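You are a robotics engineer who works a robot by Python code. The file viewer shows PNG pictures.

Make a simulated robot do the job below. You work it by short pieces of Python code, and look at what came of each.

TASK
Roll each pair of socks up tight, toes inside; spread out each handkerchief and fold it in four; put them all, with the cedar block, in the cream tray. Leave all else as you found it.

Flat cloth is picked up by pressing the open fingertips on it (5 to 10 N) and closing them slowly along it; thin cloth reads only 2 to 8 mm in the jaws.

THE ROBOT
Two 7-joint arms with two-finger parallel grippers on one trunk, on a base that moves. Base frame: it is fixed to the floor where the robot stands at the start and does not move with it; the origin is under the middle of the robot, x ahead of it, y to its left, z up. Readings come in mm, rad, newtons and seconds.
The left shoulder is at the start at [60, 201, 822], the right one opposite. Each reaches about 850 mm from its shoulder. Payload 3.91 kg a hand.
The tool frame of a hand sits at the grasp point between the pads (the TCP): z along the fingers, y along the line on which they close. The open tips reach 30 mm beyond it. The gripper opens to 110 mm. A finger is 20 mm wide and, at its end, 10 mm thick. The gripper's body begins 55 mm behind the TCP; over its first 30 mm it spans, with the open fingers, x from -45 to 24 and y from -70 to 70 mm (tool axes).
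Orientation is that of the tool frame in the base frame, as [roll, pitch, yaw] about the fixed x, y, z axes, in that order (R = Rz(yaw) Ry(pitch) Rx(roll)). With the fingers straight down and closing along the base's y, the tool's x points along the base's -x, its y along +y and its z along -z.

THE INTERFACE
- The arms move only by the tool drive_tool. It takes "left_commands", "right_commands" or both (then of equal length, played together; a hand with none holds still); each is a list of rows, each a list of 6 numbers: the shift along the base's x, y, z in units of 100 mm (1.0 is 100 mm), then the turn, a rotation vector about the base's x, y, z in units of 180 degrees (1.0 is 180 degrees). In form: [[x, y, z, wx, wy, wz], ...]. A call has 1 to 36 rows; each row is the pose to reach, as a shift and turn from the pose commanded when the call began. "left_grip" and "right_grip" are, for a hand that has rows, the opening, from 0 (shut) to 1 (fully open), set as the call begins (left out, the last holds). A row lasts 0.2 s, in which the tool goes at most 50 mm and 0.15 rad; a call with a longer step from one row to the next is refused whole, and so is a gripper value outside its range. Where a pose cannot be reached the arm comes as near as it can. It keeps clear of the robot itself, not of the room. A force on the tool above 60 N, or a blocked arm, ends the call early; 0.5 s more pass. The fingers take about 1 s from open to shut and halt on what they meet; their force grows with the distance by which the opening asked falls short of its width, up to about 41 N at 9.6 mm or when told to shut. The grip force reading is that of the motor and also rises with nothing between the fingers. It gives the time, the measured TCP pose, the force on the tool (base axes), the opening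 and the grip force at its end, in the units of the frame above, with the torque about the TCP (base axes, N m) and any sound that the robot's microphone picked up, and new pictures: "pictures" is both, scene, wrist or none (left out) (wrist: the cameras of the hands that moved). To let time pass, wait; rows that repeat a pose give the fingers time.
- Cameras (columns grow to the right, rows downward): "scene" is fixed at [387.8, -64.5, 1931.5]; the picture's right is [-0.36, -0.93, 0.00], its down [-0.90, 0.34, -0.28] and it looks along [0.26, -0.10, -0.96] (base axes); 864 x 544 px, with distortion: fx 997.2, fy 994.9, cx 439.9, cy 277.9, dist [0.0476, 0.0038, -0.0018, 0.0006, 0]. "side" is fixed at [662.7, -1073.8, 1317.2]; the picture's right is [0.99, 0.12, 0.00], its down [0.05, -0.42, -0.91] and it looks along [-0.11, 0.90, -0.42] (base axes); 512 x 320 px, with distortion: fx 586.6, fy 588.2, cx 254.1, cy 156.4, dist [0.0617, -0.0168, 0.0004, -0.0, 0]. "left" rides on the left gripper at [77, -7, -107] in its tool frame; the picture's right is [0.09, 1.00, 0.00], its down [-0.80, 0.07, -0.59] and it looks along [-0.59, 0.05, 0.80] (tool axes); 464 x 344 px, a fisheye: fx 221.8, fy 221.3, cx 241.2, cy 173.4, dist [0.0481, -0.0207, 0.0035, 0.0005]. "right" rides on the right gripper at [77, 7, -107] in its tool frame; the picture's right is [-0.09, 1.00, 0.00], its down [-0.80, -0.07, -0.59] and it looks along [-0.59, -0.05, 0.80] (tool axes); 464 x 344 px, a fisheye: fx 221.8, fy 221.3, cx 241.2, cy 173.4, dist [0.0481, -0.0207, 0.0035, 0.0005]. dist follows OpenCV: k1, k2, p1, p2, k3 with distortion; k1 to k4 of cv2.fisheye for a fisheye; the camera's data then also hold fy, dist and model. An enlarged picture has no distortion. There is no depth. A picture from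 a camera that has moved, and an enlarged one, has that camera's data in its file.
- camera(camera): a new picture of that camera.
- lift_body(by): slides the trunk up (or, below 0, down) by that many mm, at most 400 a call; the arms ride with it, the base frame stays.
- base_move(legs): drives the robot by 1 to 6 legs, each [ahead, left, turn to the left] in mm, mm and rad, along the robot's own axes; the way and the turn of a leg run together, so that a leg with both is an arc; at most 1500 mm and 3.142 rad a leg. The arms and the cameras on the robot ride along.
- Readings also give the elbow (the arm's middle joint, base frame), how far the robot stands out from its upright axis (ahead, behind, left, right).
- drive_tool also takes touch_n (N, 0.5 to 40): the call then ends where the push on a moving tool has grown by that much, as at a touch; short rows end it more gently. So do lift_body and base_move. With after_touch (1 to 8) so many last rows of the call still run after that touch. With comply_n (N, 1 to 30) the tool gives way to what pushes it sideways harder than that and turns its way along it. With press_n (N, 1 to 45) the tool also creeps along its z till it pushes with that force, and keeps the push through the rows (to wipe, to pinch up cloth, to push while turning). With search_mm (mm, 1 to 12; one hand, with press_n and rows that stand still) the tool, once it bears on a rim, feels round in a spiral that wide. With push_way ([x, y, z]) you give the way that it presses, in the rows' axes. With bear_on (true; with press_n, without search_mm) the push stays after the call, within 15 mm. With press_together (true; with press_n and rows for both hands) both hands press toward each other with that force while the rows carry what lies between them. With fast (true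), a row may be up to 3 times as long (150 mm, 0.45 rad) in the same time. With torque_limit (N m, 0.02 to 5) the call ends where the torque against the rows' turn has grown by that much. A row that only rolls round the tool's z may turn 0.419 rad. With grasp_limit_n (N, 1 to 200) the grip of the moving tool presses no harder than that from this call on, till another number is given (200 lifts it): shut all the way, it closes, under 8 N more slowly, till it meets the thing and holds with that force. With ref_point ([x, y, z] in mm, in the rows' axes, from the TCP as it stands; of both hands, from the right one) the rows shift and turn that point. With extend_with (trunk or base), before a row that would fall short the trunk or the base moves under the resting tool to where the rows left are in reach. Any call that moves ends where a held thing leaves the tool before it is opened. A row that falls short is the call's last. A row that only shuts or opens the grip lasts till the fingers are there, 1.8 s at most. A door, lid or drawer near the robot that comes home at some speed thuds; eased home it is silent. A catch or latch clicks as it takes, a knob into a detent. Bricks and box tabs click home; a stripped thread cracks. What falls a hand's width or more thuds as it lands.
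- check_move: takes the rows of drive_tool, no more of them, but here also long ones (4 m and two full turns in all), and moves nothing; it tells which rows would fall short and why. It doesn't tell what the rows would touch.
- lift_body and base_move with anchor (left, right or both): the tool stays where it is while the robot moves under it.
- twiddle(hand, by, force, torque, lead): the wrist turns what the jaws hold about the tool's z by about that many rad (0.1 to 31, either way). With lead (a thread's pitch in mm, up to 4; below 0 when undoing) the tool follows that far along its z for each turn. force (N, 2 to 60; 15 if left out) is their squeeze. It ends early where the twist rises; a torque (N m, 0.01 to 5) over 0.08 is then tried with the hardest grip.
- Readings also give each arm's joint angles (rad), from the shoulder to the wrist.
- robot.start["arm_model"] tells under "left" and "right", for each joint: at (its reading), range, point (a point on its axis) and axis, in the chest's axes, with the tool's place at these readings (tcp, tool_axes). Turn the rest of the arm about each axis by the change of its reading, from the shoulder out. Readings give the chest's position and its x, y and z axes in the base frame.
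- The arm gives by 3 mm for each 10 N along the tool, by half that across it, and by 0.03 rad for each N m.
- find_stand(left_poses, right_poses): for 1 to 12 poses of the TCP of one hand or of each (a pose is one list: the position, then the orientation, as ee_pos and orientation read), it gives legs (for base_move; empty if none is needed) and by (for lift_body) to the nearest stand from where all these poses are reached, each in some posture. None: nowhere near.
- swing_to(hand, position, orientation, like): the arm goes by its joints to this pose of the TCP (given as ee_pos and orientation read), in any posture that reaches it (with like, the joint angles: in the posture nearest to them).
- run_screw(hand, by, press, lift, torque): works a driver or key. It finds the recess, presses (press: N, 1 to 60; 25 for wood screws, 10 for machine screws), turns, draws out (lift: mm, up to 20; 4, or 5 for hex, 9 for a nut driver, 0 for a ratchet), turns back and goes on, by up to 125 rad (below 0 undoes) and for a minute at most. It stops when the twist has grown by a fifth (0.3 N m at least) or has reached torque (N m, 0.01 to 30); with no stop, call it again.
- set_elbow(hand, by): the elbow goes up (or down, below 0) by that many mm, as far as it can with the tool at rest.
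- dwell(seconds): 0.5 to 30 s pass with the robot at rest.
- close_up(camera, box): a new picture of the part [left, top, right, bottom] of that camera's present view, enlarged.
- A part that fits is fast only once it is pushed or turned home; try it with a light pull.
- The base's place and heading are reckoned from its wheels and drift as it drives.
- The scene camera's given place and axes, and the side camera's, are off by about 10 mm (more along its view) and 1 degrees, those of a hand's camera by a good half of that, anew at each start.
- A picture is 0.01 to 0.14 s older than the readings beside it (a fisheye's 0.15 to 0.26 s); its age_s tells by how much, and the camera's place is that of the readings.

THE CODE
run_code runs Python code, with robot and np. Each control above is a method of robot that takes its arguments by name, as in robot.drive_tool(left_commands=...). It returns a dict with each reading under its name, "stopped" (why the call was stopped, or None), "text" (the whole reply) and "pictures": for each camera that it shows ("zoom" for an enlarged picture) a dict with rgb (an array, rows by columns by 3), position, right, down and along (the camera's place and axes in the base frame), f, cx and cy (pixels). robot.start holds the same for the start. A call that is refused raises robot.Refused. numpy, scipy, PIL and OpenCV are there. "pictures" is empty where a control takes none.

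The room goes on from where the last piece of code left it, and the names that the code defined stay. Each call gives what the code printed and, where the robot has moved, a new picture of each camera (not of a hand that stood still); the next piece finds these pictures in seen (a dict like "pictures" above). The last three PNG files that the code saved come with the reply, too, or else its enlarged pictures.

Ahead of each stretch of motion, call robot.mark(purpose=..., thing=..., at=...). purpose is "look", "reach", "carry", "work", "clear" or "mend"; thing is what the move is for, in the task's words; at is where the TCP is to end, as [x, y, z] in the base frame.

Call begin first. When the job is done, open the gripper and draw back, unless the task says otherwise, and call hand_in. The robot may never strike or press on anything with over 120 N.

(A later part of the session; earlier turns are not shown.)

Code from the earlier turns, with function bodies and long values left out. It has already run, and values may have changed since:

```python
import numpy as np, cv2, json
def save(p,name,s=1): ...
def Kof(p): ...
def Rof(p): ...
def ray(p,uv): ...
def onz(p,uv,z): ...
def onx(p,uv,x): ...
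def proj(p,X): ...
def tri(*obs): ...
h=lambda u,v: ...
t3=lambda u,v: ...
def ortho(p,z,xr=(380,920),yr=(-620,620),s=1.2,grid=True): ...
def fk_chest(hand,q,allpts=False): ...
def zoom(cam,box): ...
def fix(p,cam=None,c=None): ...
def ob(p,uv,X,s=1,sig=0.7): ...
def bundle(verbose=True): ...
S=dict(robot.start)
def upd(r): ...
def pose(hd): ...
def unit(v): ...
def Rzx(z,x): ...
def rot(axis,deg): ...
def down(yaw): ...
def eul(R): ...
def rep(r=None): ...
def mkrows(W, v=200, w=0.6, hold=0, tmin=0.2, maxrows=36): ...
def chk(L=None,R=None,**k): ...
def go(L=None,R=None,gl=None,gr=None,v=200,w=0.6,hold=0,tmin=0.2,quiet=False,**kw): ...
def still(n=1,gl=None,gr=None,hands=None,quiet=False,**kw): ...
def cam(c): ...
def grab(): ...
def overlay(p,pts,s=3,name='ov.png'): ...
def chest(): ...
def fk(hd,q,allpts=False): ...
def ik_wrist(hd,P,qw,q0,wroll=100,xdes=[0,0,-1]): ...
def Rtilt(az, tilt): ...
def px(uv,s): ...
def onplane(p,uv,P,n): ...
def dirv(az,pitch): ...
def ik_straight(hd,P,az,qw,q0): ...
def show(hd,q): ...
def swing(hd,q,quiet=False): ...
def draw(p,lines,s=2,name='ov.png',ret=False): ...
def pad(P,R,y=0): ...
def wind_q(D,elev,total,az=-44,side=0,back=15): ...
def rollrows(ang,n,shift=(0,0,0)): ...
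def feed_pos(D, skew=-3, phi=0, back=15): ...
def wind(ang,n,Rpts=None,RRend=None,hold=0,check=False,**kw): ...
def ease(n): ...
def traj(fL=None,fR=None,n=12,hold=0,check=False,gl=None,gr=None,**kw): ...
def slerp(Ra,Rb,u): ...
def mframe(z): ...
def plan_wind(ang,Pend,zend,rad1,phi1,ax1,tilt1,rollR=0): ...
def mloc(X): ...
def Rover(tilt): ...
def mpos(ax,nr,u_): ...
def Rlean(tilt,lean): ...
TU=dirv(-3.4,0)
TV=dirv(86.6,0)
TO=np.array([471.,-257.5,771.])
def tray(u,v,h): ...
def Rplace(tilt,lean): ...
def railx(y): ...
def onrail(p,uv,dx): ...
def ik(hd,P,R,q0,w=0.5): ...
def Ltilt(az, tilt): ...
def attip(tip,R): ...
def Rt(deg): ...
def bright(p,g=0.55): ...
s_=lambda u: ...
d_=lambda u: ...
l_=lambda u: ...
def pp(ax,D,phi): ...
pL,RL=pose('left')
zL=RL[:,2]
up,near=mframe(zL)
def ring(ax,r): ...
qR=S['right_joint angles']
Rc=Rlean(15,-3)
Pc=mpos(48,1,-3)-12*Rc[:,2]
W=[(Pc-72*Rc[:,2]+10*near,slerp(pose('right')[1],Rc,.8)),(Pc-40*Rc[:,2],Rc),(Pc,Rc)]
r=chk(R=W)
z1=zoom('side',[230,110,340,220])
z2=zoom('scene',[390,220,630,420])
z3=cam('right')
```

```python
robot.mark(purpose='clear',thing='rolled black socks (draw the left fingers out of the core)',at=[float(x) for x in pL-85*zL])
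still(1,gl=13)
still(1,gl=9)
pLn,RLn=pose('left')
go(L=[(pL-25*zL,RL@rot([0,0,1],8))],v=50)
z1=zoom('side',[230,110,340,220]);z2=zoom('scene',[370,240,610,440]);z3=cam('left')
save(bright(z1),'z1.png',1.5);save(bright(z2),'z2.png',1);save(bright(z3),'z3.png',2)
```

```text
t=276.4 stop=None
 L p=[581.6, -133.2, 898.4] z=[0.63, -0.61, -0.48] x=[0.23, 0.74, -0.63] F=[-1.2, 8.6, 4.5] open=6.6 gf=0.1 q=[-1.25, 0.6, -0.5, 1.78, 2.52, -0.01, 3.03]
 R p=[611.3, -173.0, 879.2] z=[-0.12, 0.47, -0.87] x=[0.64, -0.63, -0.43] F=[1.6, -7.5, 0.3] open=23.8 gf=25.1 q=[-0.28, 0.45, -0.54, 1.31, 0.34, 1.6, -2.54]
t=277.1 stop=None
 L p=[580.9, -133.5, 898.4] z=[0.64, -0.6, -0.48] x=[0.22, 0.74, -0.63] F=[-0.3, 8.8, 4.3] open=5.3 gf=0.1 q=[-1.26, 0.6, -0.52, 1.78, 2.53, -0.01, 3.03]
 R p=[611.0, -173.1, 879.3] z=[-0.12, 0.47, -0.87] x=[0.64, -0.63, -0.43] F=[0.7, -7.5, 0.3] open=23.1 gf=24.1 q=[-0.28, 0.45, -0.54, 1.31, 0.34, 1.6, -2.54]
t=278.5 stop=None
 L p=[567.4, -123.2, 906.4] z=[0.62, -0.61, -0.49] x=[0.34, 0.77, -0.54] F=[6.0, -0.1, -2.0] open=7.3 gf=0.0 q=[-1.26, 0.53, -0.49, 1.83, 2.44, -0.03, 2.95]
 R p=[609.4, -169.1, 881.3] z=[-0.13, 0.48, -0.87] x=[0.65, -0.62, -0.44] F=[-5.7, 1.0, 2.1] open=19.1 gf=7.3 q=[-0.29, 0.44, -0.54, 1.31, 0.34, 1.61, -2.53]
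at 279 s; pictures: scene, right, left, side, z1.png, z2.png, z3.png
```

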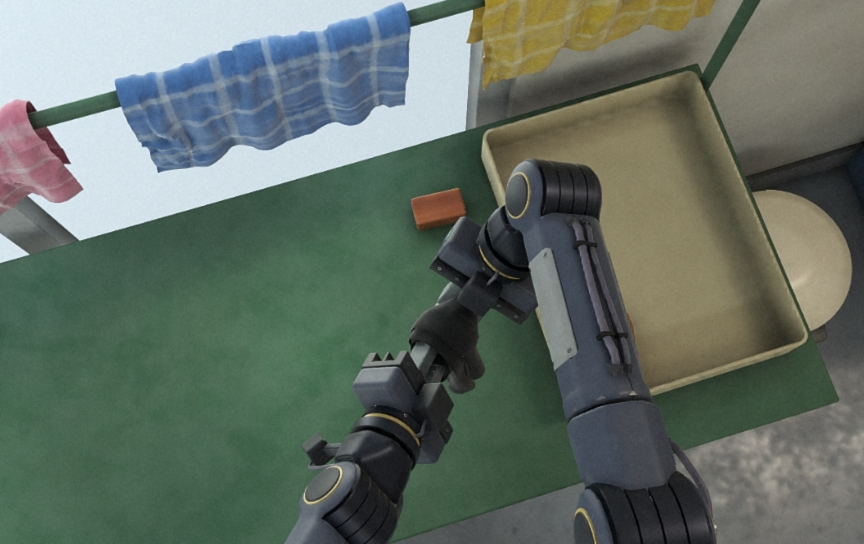

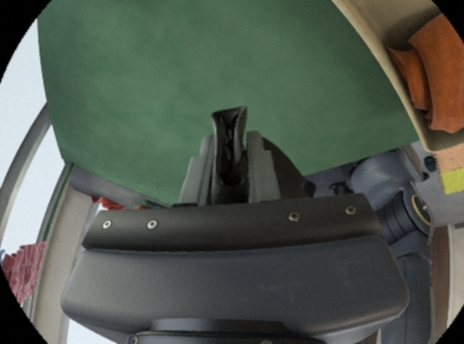

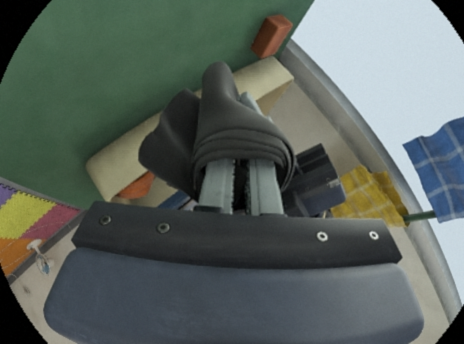

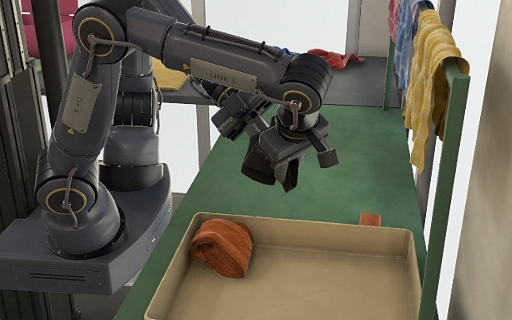

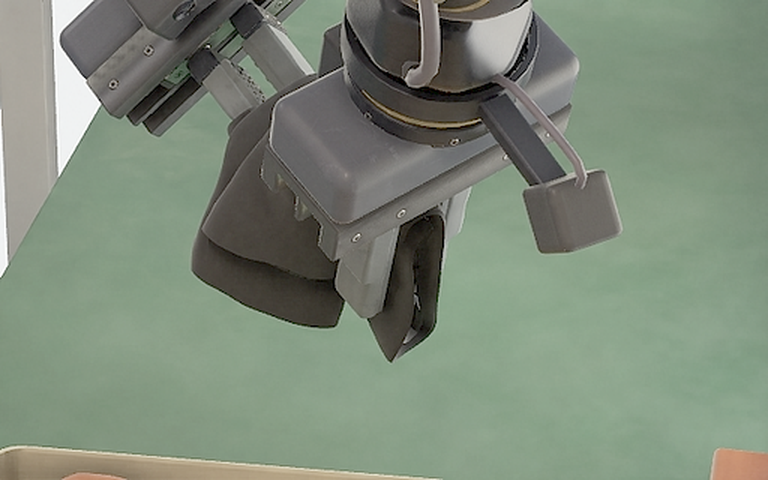

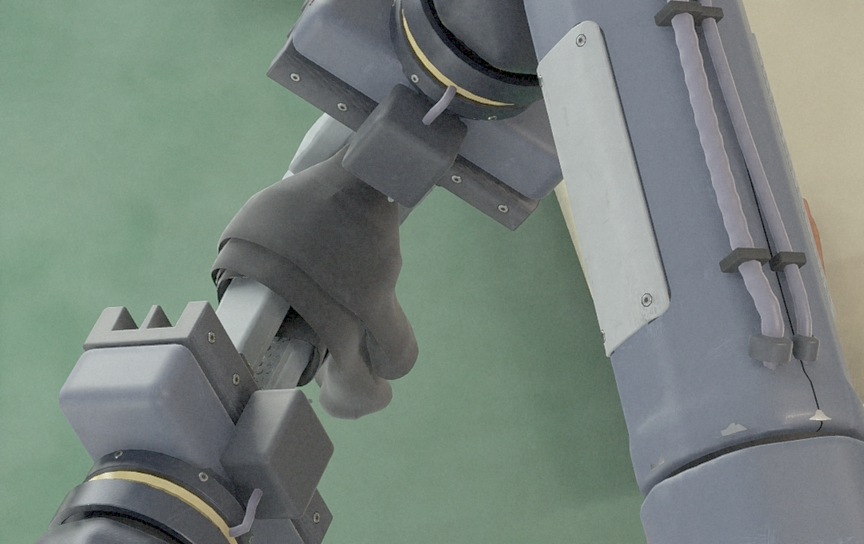

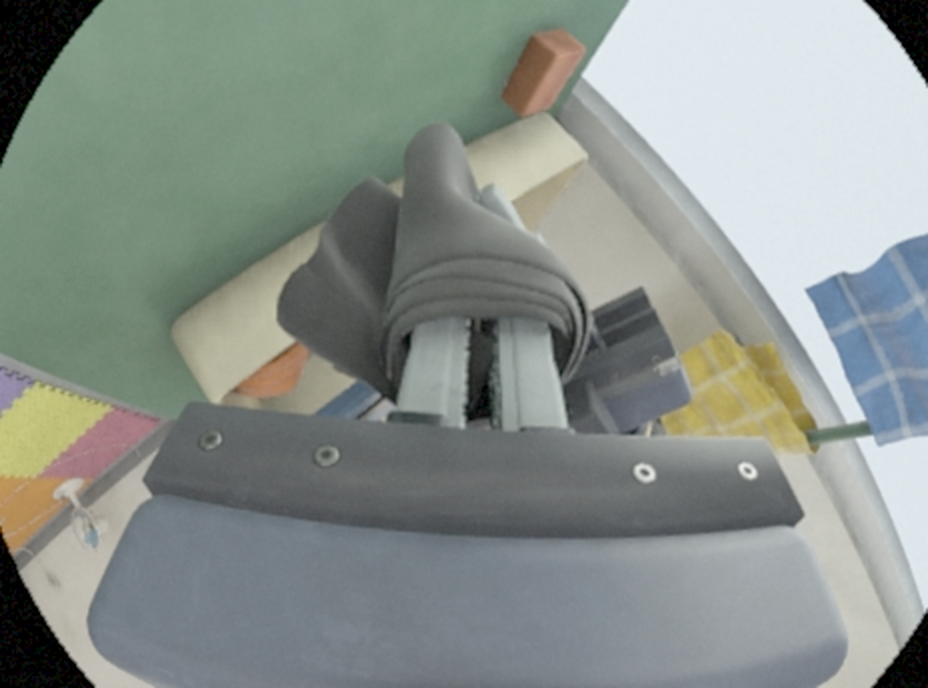

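```python
still(1,gl=5.8,gr=9)
pLn,RLn=pose('left')
go(L=[(pLn-6*zL,RLn@rot([0,0,1],24))],v=40,w=0.5)
z2=zoom('scene',[370,240,610,440]);z3=cam('left')
save(bright(z2),'z2.png',1);save(bright(z3),'z3.png',2)
```

```text
t=279.9 stop=None
 L p=[568.0, -123.3, 906.2] z=[0.62, -0.61, -0.49] x=[0.34, 0.77, -0.54] F=[6.7, 0.1, -1.5] open=4.3 gf=0.1 q=[-1.26, 0.54, -0.49, 1.83, 2.44, -0.03, 2.95]
 R p=[609.4, -169.6, 880.9] z=[-0.13, 0.48, -0.87] x=[0.64, -0.62, -0.44] F=[-5.9, 0.3, 1.6] open=14.9 gf=26.8 q=[-0.28, 0.45, -0.54, 1.31, 0.34, 1.61, -2.53]
t=281.6 stop=None
 L p=[564.4, -120.0, 909.0] z=[0.62, -0.61, -0.49] x=[0.59, 0.78, -0.21] F=[6.7, -1.7, -2.8] open=4.6 gf=0.0 q=[-1.24, 0.51, -0.46, 1.84, 2.24, -0.05, 2.72]
 R p=[609.1, -168.5, 881.4] z=[-0.13, 0.48, -0.87] x=[0.64, -0.62, -0.44] F=[-6.3, 2.4, 2.7] open=14.9 gf=25.4 q=[-0.29, 0.44, -0.54, 1.31, 0.35, 1.61, -2.53]
at 282 s; pictures: scene, right, left, side, z2.png, z3.png
```

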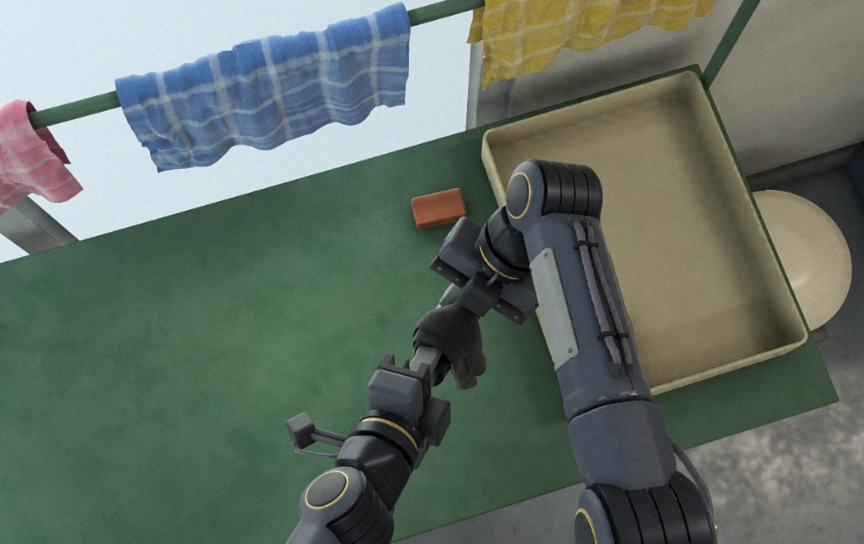

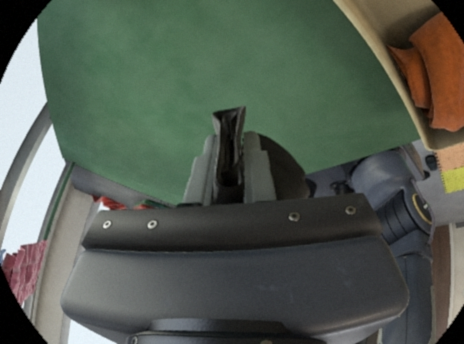

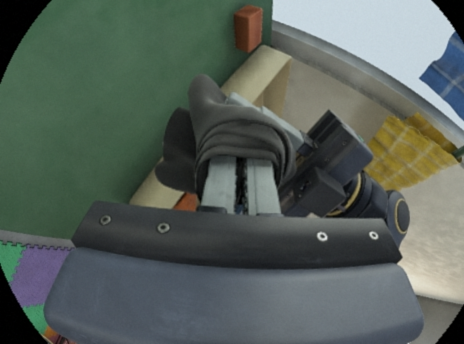

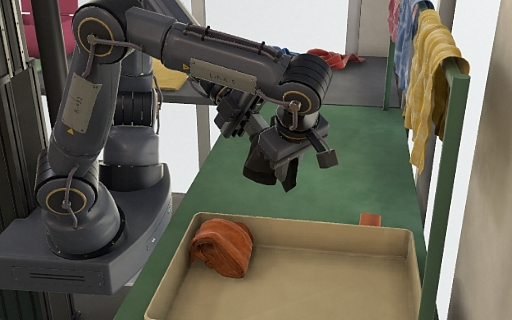

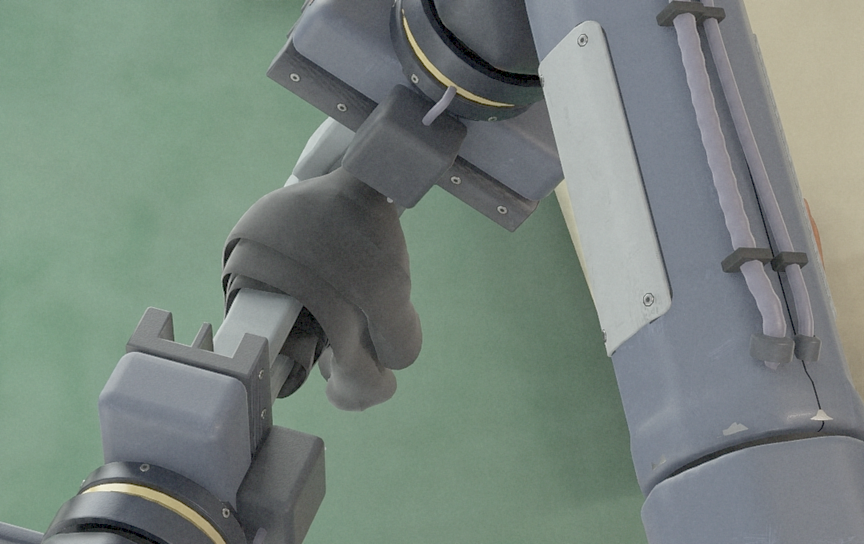

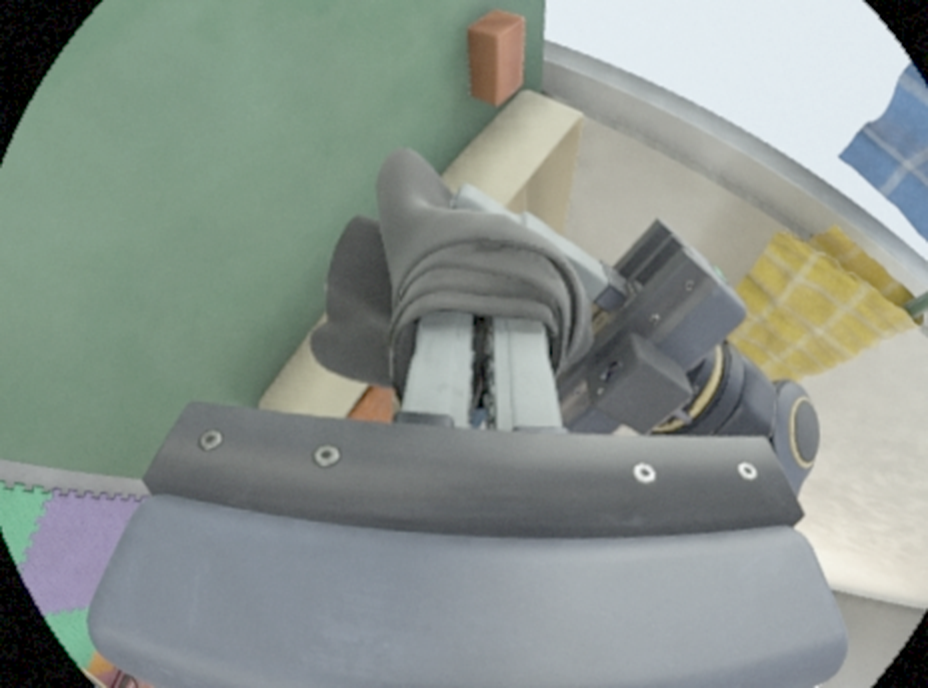

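```python
pLn,RLn=pose('left')
go(L=[(pLn-16*zL,RLn@rot([0,0,1],16))],v=25,w=0.4,gr=5)
z2=zoom('scene',[360,250,600,450]);z3=cam('left');z1=zoom('right',[170,80,330,220])
save(bright(z2),'z2.png',1);save(bright(z3),'z3.png',2);save(bright(z1),'z1.png',1.5)
```

```text
t=286.0 stop=None
 L p=[552.0, -110.4, 917.9] z=[0.62, -0.61, -0.49] x=[0.71, 0.7, 0.03] F=[1.5, 0.1, -0.4] open=5.0 gf=0.8 q=[-1.2, 0.44, -0.37, 1.87, 2.11, -0.12, 2.54]
 R p=[610.6, -170.2, 880.5] z=[-0.13, 0.48, -0.87] x=[0.64, -0.63, -0.44] F=[-0.9, 0.6, 0.5] open=14.5 gf=24.5 q=[-0.28, 0.45, -0.54, 1.31, 0.34, 1.6, -2.53]
at 287 s; pictures: scene, left, side, z2.png, z3.png, z1.png
```

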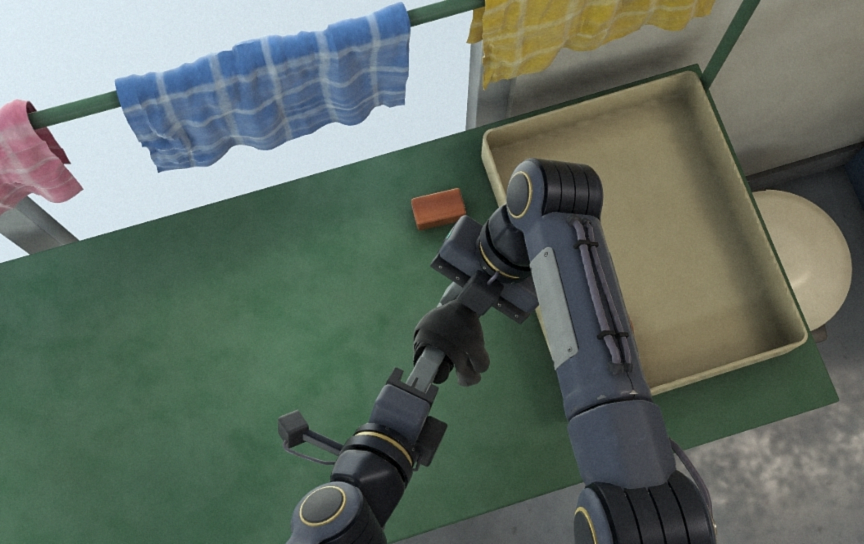

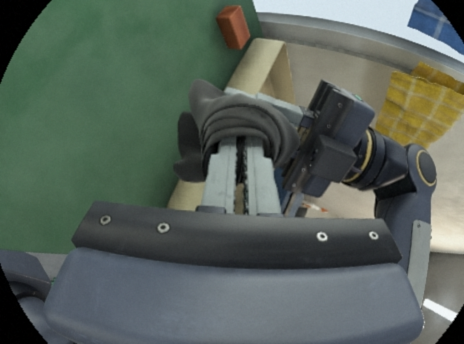

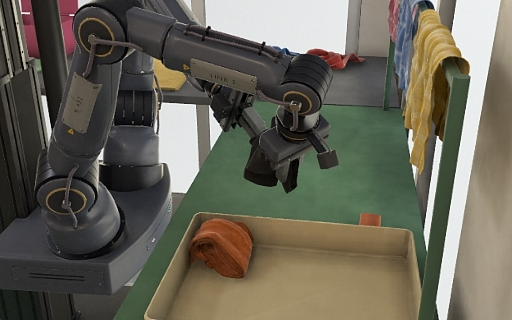

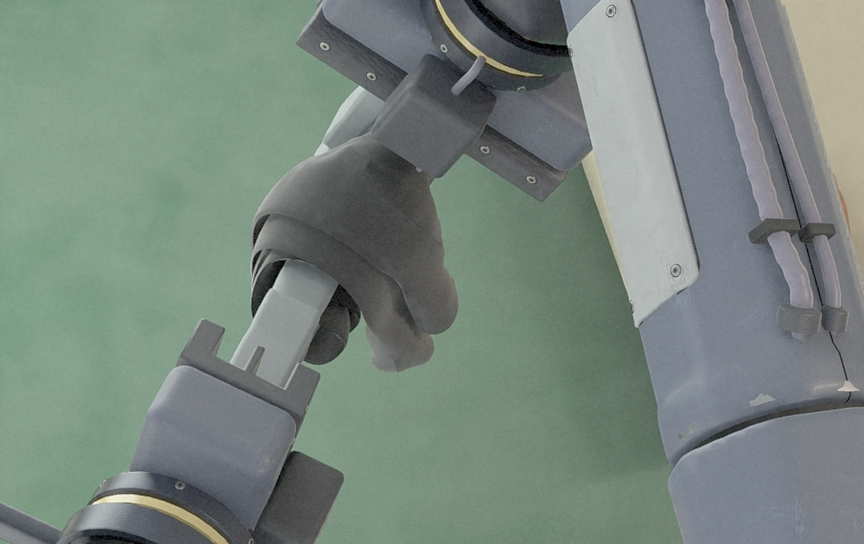

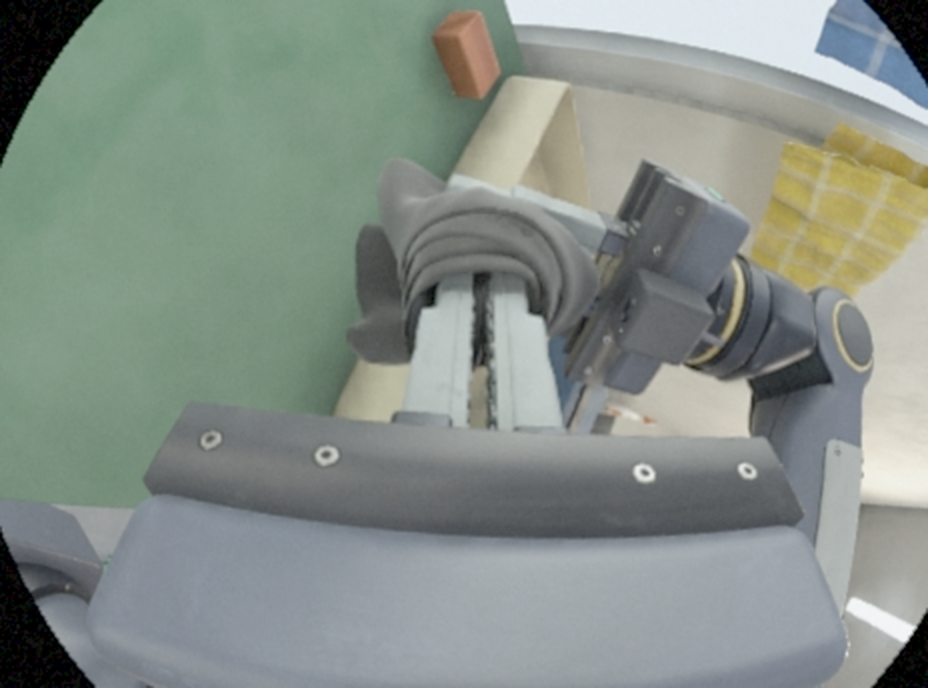

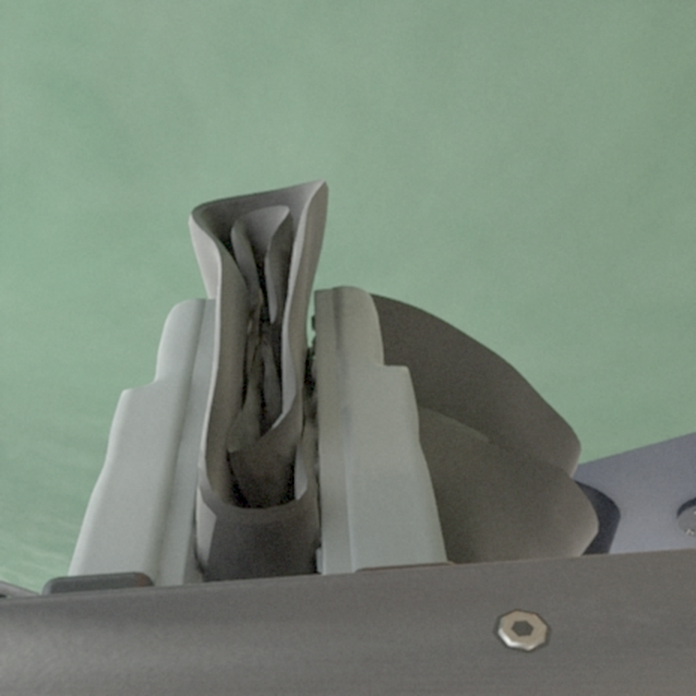

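```python
pLn,RLn=pose('left')
go(L=[(pLn-8*zL,RLn),(pLn-70*zL,RLn)],v=45,gl=9.5)
z2=zoom('scene',[360,250,600,450]);z3=zoom('left',[150,50,340,200]);z1=zoom('side',[210,100,320,210])
save(bright(z2),'z2.png',1);save(bright(z3),'z3.png',2);save(bright(z1),'z1.png',1.5)
```

```text
t=291.6 stop=None
 L p=[508.0, -67.0, 951.9] z=[0.62, -0.61, -0.49] x=[0.72, 0.7, 0.03] F=[0.9, 0.4, 0.0] open=9.9 gf=0.1 q=[-1.17, 0.21, -0.24, 1.98, 2.19, -0.27, 2.42]
 R p=[610.5, -170.2, 880.6] z=[-0.13, 0.48, -0.87] x=[0.64, -0.63, -0.44] F=[-0.1, -0.1, 0.6] open=14.5 gf=25.1 q=[-0.28, 0.45, -0.54, 1.31, 0.34, 1.6, -2.53]
at 292 s; pictures: scene, left, side, z2.png, z3.png, z1.png
```

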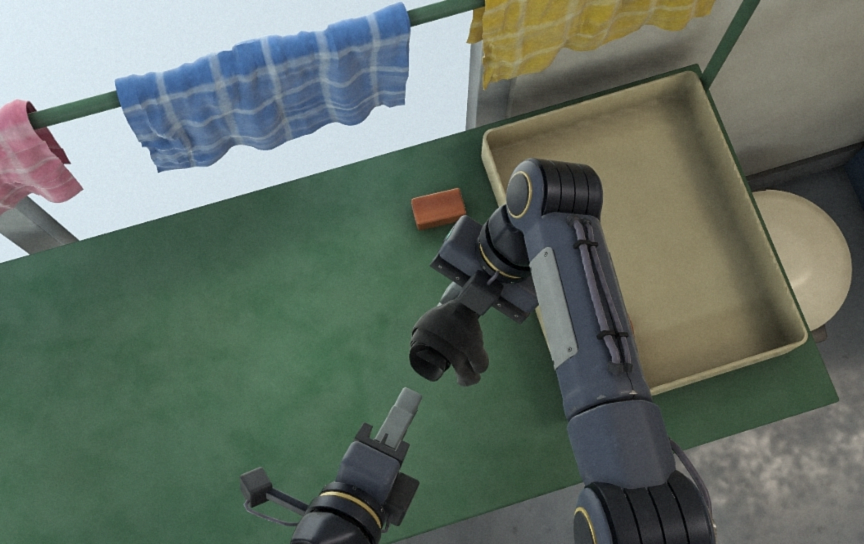

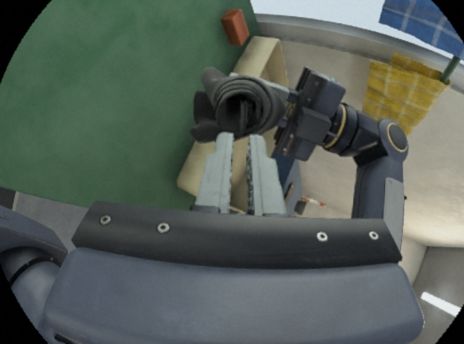

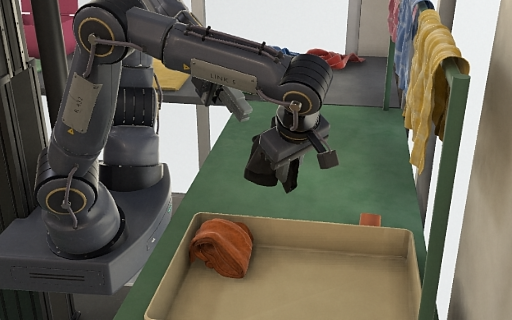

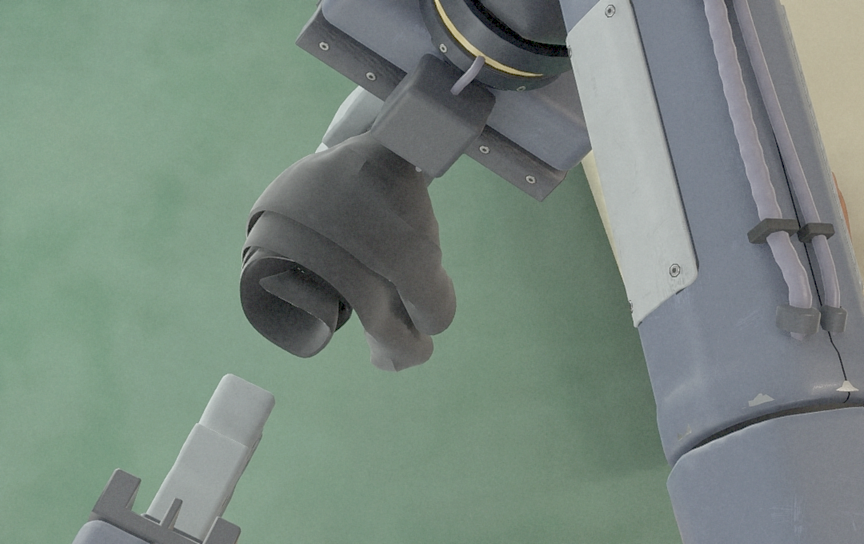

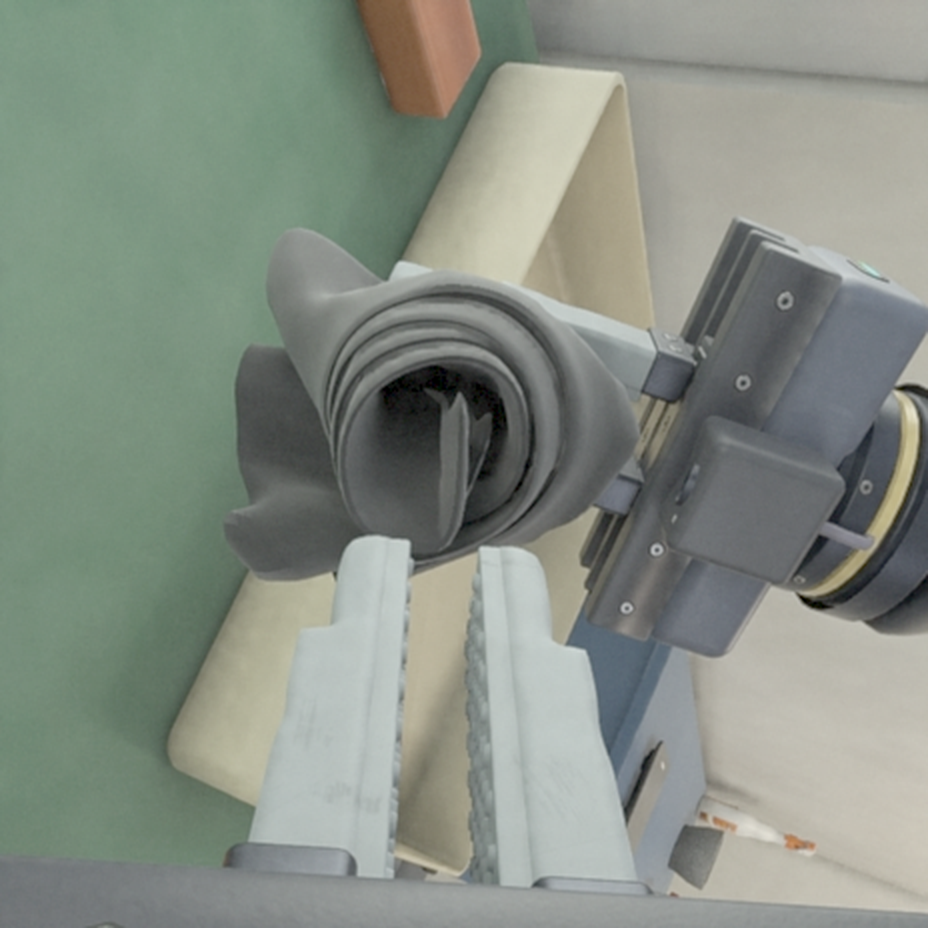

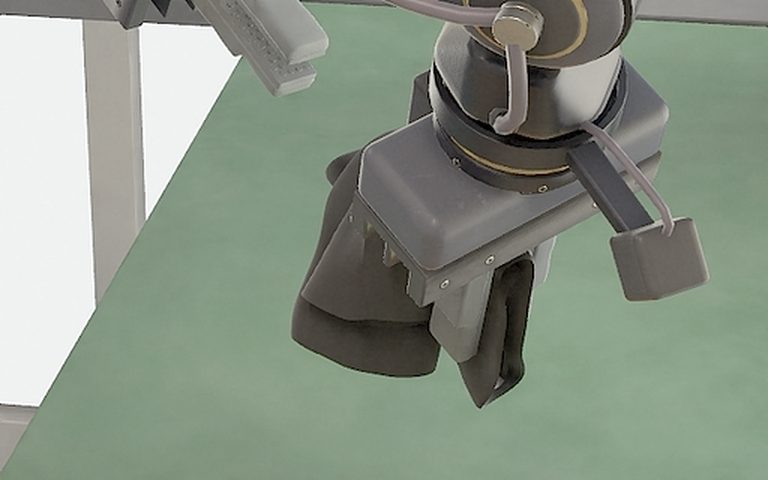

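```python
A=fix(z2);B=fix(z3);pR,RR=pose('right')
def tl(X,hd='right'):
    p,R=pose(hd);return ((np.array(X)-p)@R).round(0)
for nm,a,b in[('core centre',(288,305),(432,455)),('core lowest',(312,356),(385,535)),('core far',(243,280),(430,360)),('low cuff inner corner',(385,370),(228,525))]:
    X,e=tri((A,a),(B,px(b,2)));print(nm,X,e,tl(X))
C=fix(z1)
X,e=tri((C,px((481,407),1.5)),(B,px((295,230),2)));print('heel crease',X,e,tl(X))
X,e=tri((C,px((437,372),1.5)),(B,px((245,348),2)));print('low cuff outer',X,e,tl(X))
print('tool y',RR[:,1].round(2),'near',near.round(2))
o1=zoom('side',[175,205,275,290]);save(bright(o1),'z1.png',1.5)
print(TO,TU,TV)
```

```text
core centre [ 561.  -114.9  910.8] [0.5, 0.5] [-80.  -3.   6.]
core lowest [ 541.2 -116.8  907.1] [1.4, 1.4] [-90.  14.  11.]
core far [ 575.8 -102.5  908.5] [0.2, 0.2] [-77. -22.  13.]
low cuff inner corner [ 537.  -145.2  847.1] [3.3, 3.3] [-48.  48.  50.]
heel crease [ 619.7 -151.9  818.5] [10.3, 10.3] [22. -4. 62.]
low cuff outer [ 590.6 -147.1  825.9] [0.8, 0.8] [-3. 13. 61.]
tool y [-0.76 -0.61 -0.23] near [-0.7  -0.72  0.  ]
[ 471.  -257.5  771. ] [ 0.99823983 -0.05930637  0.        ] [0.05930637 0.99823983 0.        ]
at 295 s; pictures: z1.png
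```

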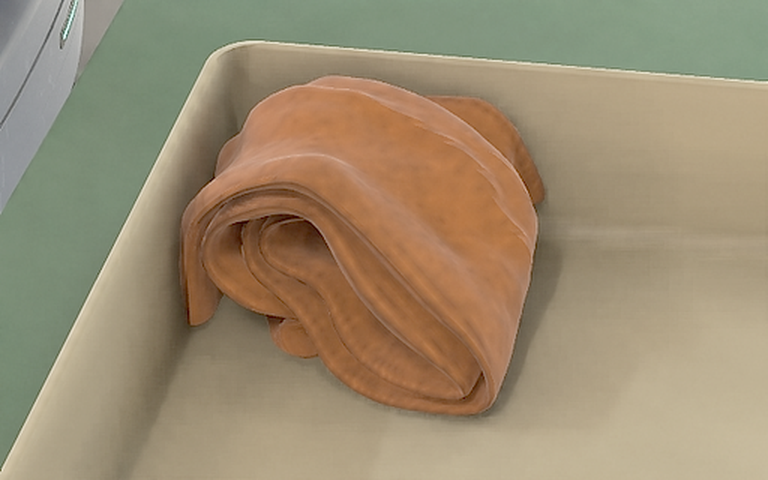

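```python
def tloc(X): v=np.array(X)-TO;return np.round([v@TU,-v@TV,v[2]],0)
sc=zoom('scene',[540,290,680,425]);save(bright(sc),'z2.png',1)
C=fix(o1)
for uv,z in[((490,408),774),((537,235),790),((195,323),775),((295,355),773)]: print(uv,tloc(onz(C,px(uv,1.5),z)))
im=ortho(fix(cam('scene')),800,xr=(440,840),yr=(-570,-230),s=2.2);save(im,'o.png')
```

```text
(490, 408) [92. 94.  3.]
(537, 235) [94. 33. 19.]
(195, 323) [ 2. 71.  4.]
(295, 355) [33. 78.  2.]
at 298 s; pictures: z2.png, o.png
```

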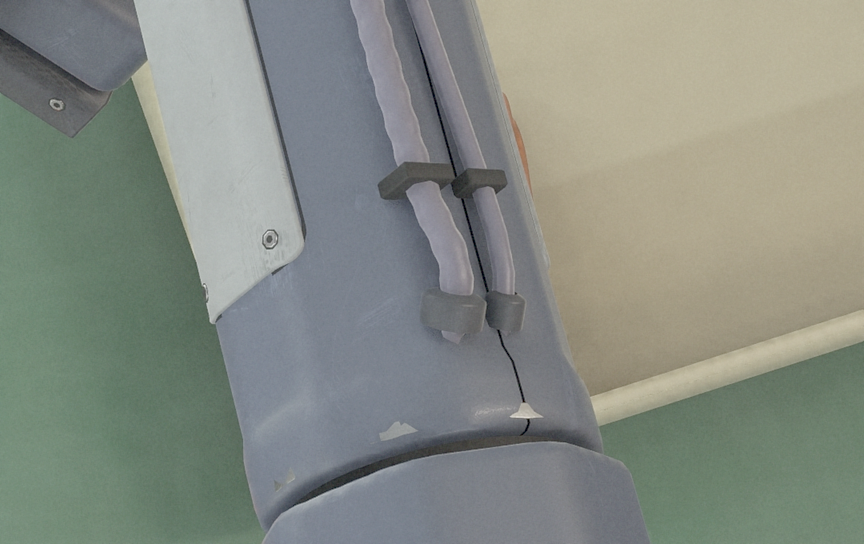

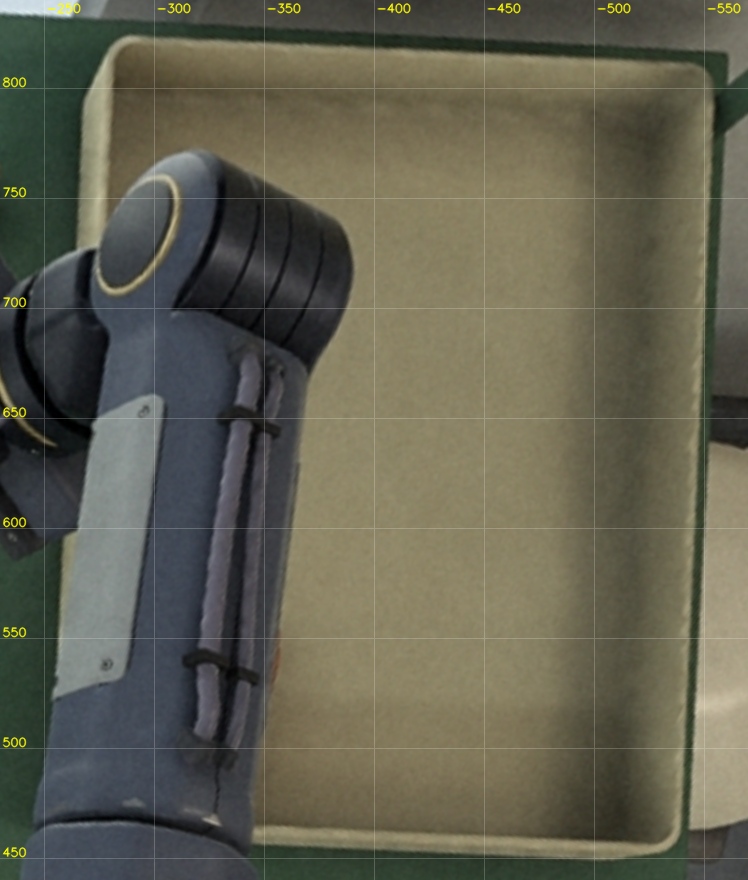

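```python
def handpts(P,R,op):
    pts=[]
    for x in np.linspace(-45,24,6):
        for y in np.linspace(-70,70,15):
            for z in(-55,-70,-85): pts.append([x,y,z])
    for s in(-1,1):
        for x in(-10,10):
            for z in np.linspace(-55,30,18):
                th=10 if z>-5 else 17
                pts+= [[x,s*op/2,z],[x,s*(op/2+th),z]]
    for z in(-100,-130,-160,-200):
        for t in np.linspace(0,2*np.pi,12): pts.append([48*np.cos(t),48*np.sin(t),z])
    for x in(60,97):
        for y in(-25,25):
            for z in(-130,-92): pts.append([x,y,z])
    for y in(-25,25): pts+=[[-62,y,-62],[-62,y,-100]]
    return np.array(P)+np.array(pts)@R.T
TL,TW=340,265
def trayclear(P,R,op):
    X=handpts(P,R,op)-TO;u=X@TU;v=-X@TV;h=X[:,2]
    def box(u0,u1,v0,v1): return np.sqrt(np.maximum(0,np.maximum(u0-u,u-u1))**2+np.maximum(0,np.maximum(v0-v,v-v1))**2+np.maximum(0,h-55)**2).min()
    return dict(near=round(box(-7,1,-7,TW+7),0),far=round(box(TL-1,TL+8,-7,TW+7),0),left=round(box(-7,TL+8,-7,1),0),right=round(box(-7,TL+8,TW-1,TW+9),0),floor=round(h.min(),0))
feat=dict(core=[-82,-3,6],crease=[22,-4,62],tin=[-48,48,50],tout=[-3,13,61],mid=[-40,0,8])
for tilt,u,h in[(38,110,88),(34,85,65),(30,60,50),(25,60,50)]:
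    Rr=Rplace(tilt,-13);P=tray(u,208,h)
    print(tilt,u,h,{k:tloc(P+Rr@np.array(v_)).tolist() for k,v_ in feat.items()},trayclear(P,Rr,15),trayclear(P,Rr,42))
    q,e=ik('right',P,Rr,S['right_joint angles']);print(q.round(2),round(e,1))
```

```text
38 110 88 {'core': [116.0, 129.0, 67.0], 'crease': [151.0, 240.0, 48.0], 'tin': [103.0, 177.0, 10.0], 'tout': [137.0, 218.0, 33.0], 'mid': [115.0, 170.0, 73.0]} {'near': np.float64(31.0), 'far': np.float64(198.0), 'left': np.float64(148.0), 'right': np.float64(39.0), 'floor': np.float64(52.0)} {'near': np.float64(31.0), 'far': np.float64(188.0), 'left': np.float64(148.0), 'right': np.float64(37.0), 'floor': np.float64(44.0)}
[-0.09  0.05 -0.8   1.72  0.12  0.52 -2.47] 0.0
34 85 65 {'core': [91.0, 129.0, 43.0], 'crease': [123.0, 240.0, 22.0], 'tin': [73.0, 177.0, -12.0], 'tout': [108.0, 218.0, 8.0], 'mid': [89.0, 171.0, 50.0]} {'near': np.float64(6.0), 'far': np.float64(223.0), 'left': np.float64(142.0), 'right': np.float64(38.0), 'floor': np.float64(29.0)} {'near': np.float64(6.0), 'far': np.float64(212.0), 'left': np.float64(142.0), 'right': np.float64(37.0), 'floor': np.float64(22.0)}
[-0.08  0.03 -0.8   1.79  0.02  0.51 -2.42] 0.0
30 60 50 {'core': [66.0, 129.0, 28.0], 'crease': [94.0, 241.0, 5.0], 'tin': [43.0, 176.0, -26.0], 'tout': [79.0, 218.0, -8.0], 'mid': [64.0, 171.0, 34.0]} {'near': np.float64(8.0), 'far': np.float64(249.0), 'left': np.float64(139.0), 'right': np.float64(38.0), 'floor': np.float64(14.0)} {'near': np.float64(8.0), 'far': np.float64(237.0), 'left': np.float64(139.0), 'right': np.float64(37.0), 'floor': np.float64(7.0)}
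[-0.05 -0.   -0.78  1.84 -0.09  0.54 -2.33] 0.0
25 60 50 {'core': [65.0, 129.0, 27.0], 'crease': [90.0, 242.0, 2.0], 'tin': [38.0, 176.0, -25.0], 'tout': [74.0, 219.0, -10.0], 'mid': [63.0, 171.0, 34.0]} {'near': np.float64(13.0), 'far': np.float64(247.0), 'left': np.float64(139.0), 'right': np.float64(38.0), 'floor': np.float64(14.0)} {'near': np.float64(12.0), 'far': np.float64(238.0), 'left': np.float64(139.0), 'right': np.float64(37.0), 'floor': np.float64(8.0)}
[-0.1   0.03 -0.8   1.79 -0.19  0.63 -2.23] 0.0
at 298 s; pictures: none, as the robot has not moved
```

```python
pR,RR=pose('right');RB=Rplace(38,-13)
W=[(pR+np.array([5,-30,50.]),slerp(RR,RB,.25)),(tray(130,120,165),slerp(RR,RB,.7)),(tray(118,200,120),RB),(tray(112,205,92),RB)]
r=chk(R=W)
if 'every' in r['text']:
    robot.mark(purpose='carry',thing='rolled black socks to the cream tray',at=[float(x) for x in tray(60,205,49)])
    go(R=W,v=170)
z1=zoom('side',[170,200,310,320]);z3=cam('right');z2=zoom('scene',[560,200,864,430])
save(bright(z1),'z1.png',1.5);save(bright(z2),'z2.png',1);save(bright(z3),'z3.png',2)
```

```text
14 rows: every row is in reach
t=303.5 stop=None
 L p=[507.3, -67.5, 951.5] z=[0.62, -0.61, -0.49] x=[0.72, 0.7, 0.03] F=[1.0, 0.6, 0.2] open=9.9 gf=0.0 q=[-1.18, 0.21, -0.25, 1.98, 2.19, -0.27, 2.42]
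 R p=[570.5, -469.1, 862.2] z=[0.6, -0.22, -0.77] x=[-0.06, -0.97, 0.23] F=[0.4, -0.2, -1.5] open=14.2 gf=23.8 q=[-0.12, 0.04, -0.8, 1.73, 0.07, 0.52, -2.42]
at 304 s; pictures: scene, right, side, z1.png, z2.png, z3.png
```

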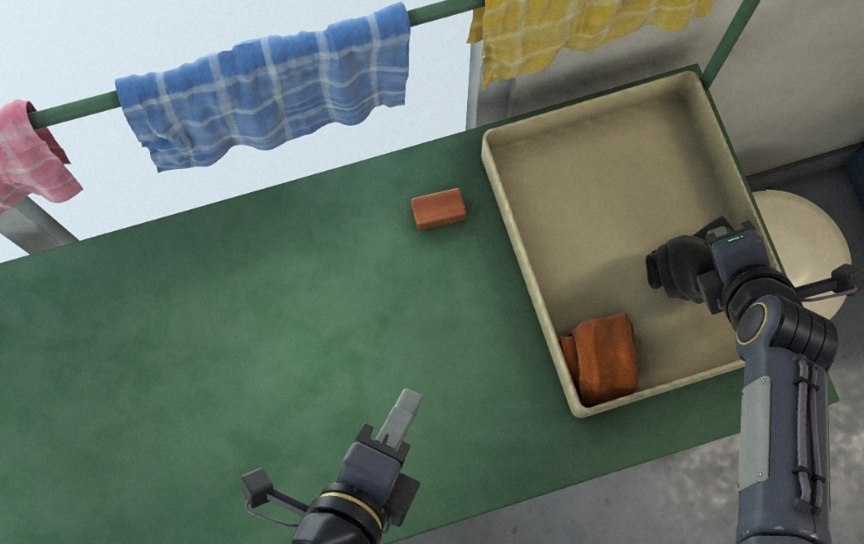

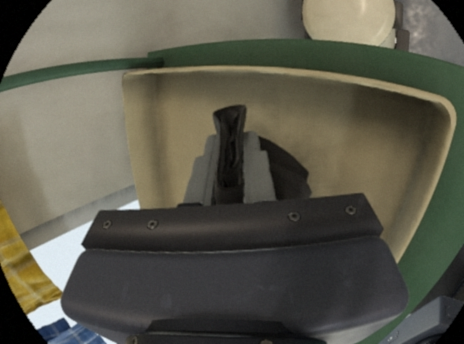

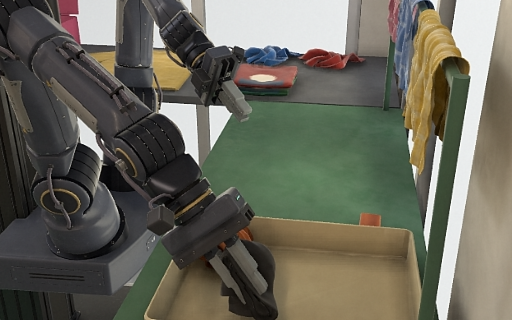

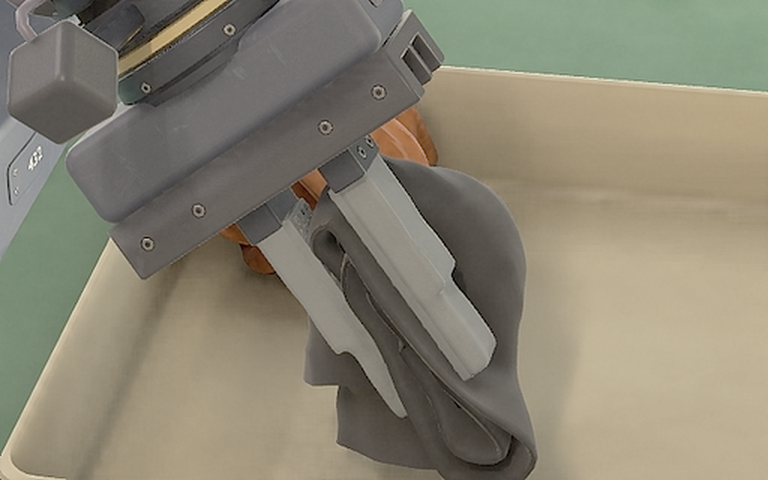

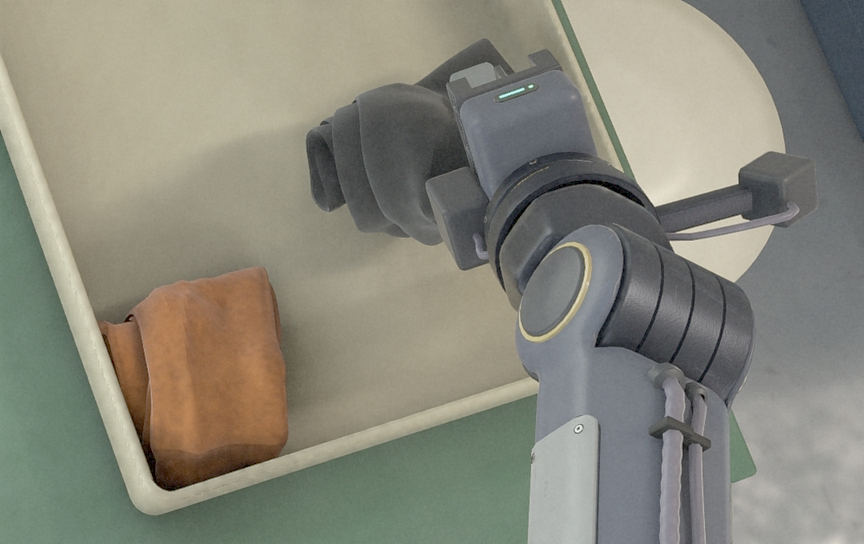

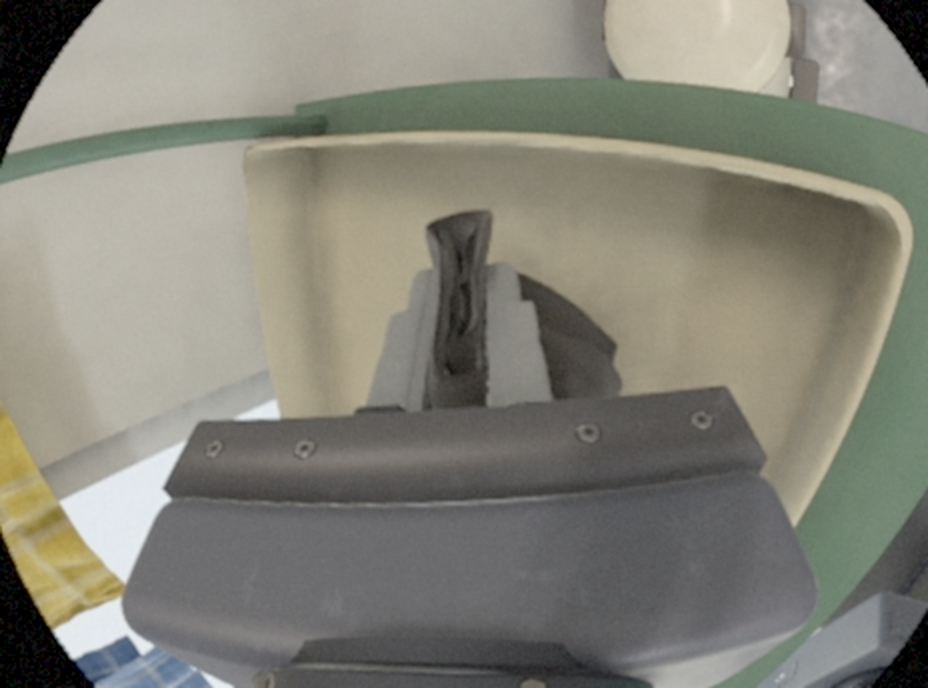

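```python
W=[(tray(106,205,79),Rplace(37,-13)),(tray(82,205,64),Rplace(33,-13)),(tray(58,205,48),Rplace(30,-13))]
print([trayclear(p,R,15)['near'] for p,R in W])
go(R=W,v=60)
z1=zoom('side',[150,220,290,320]);z3=cam('right');z2=zoom('scene',[560,240,820,430])
save(bright(z1),'z1.png',1.5);save(bright(z2),'z2.png',1);save(bright(z3),'z3.png',2)
```

```text
[np.float64(22.0), np.float64(7.0), np.float64(8.0)]
t=307.6 stop=None
 L p=[507.2, -67.4, 951.5] z=[0.62, -0.61, -0.49] x=[0.72, 0.7, 0.03] F=[0.9, 0.7, 0.1] open=9.9 gf=0.1 q=[-1.18, 0.21, -0.25, 1.98, 2.19, -0.27, 2.42]
 R p=[516.7, -465.4, 819.7] z=[0.49, -0.22, -0.84] x=[-0.06, -0.97, 0.22] F=[0.9, 0.1, -0.8] open=14.2 gf=23.9 q=[-0.1, -0.02, -0.82, 1.85, -0.11, 0.54, -2.32]
at 308 s; pictures: scene, right, side, z1.png, z2.png, z3.png
```

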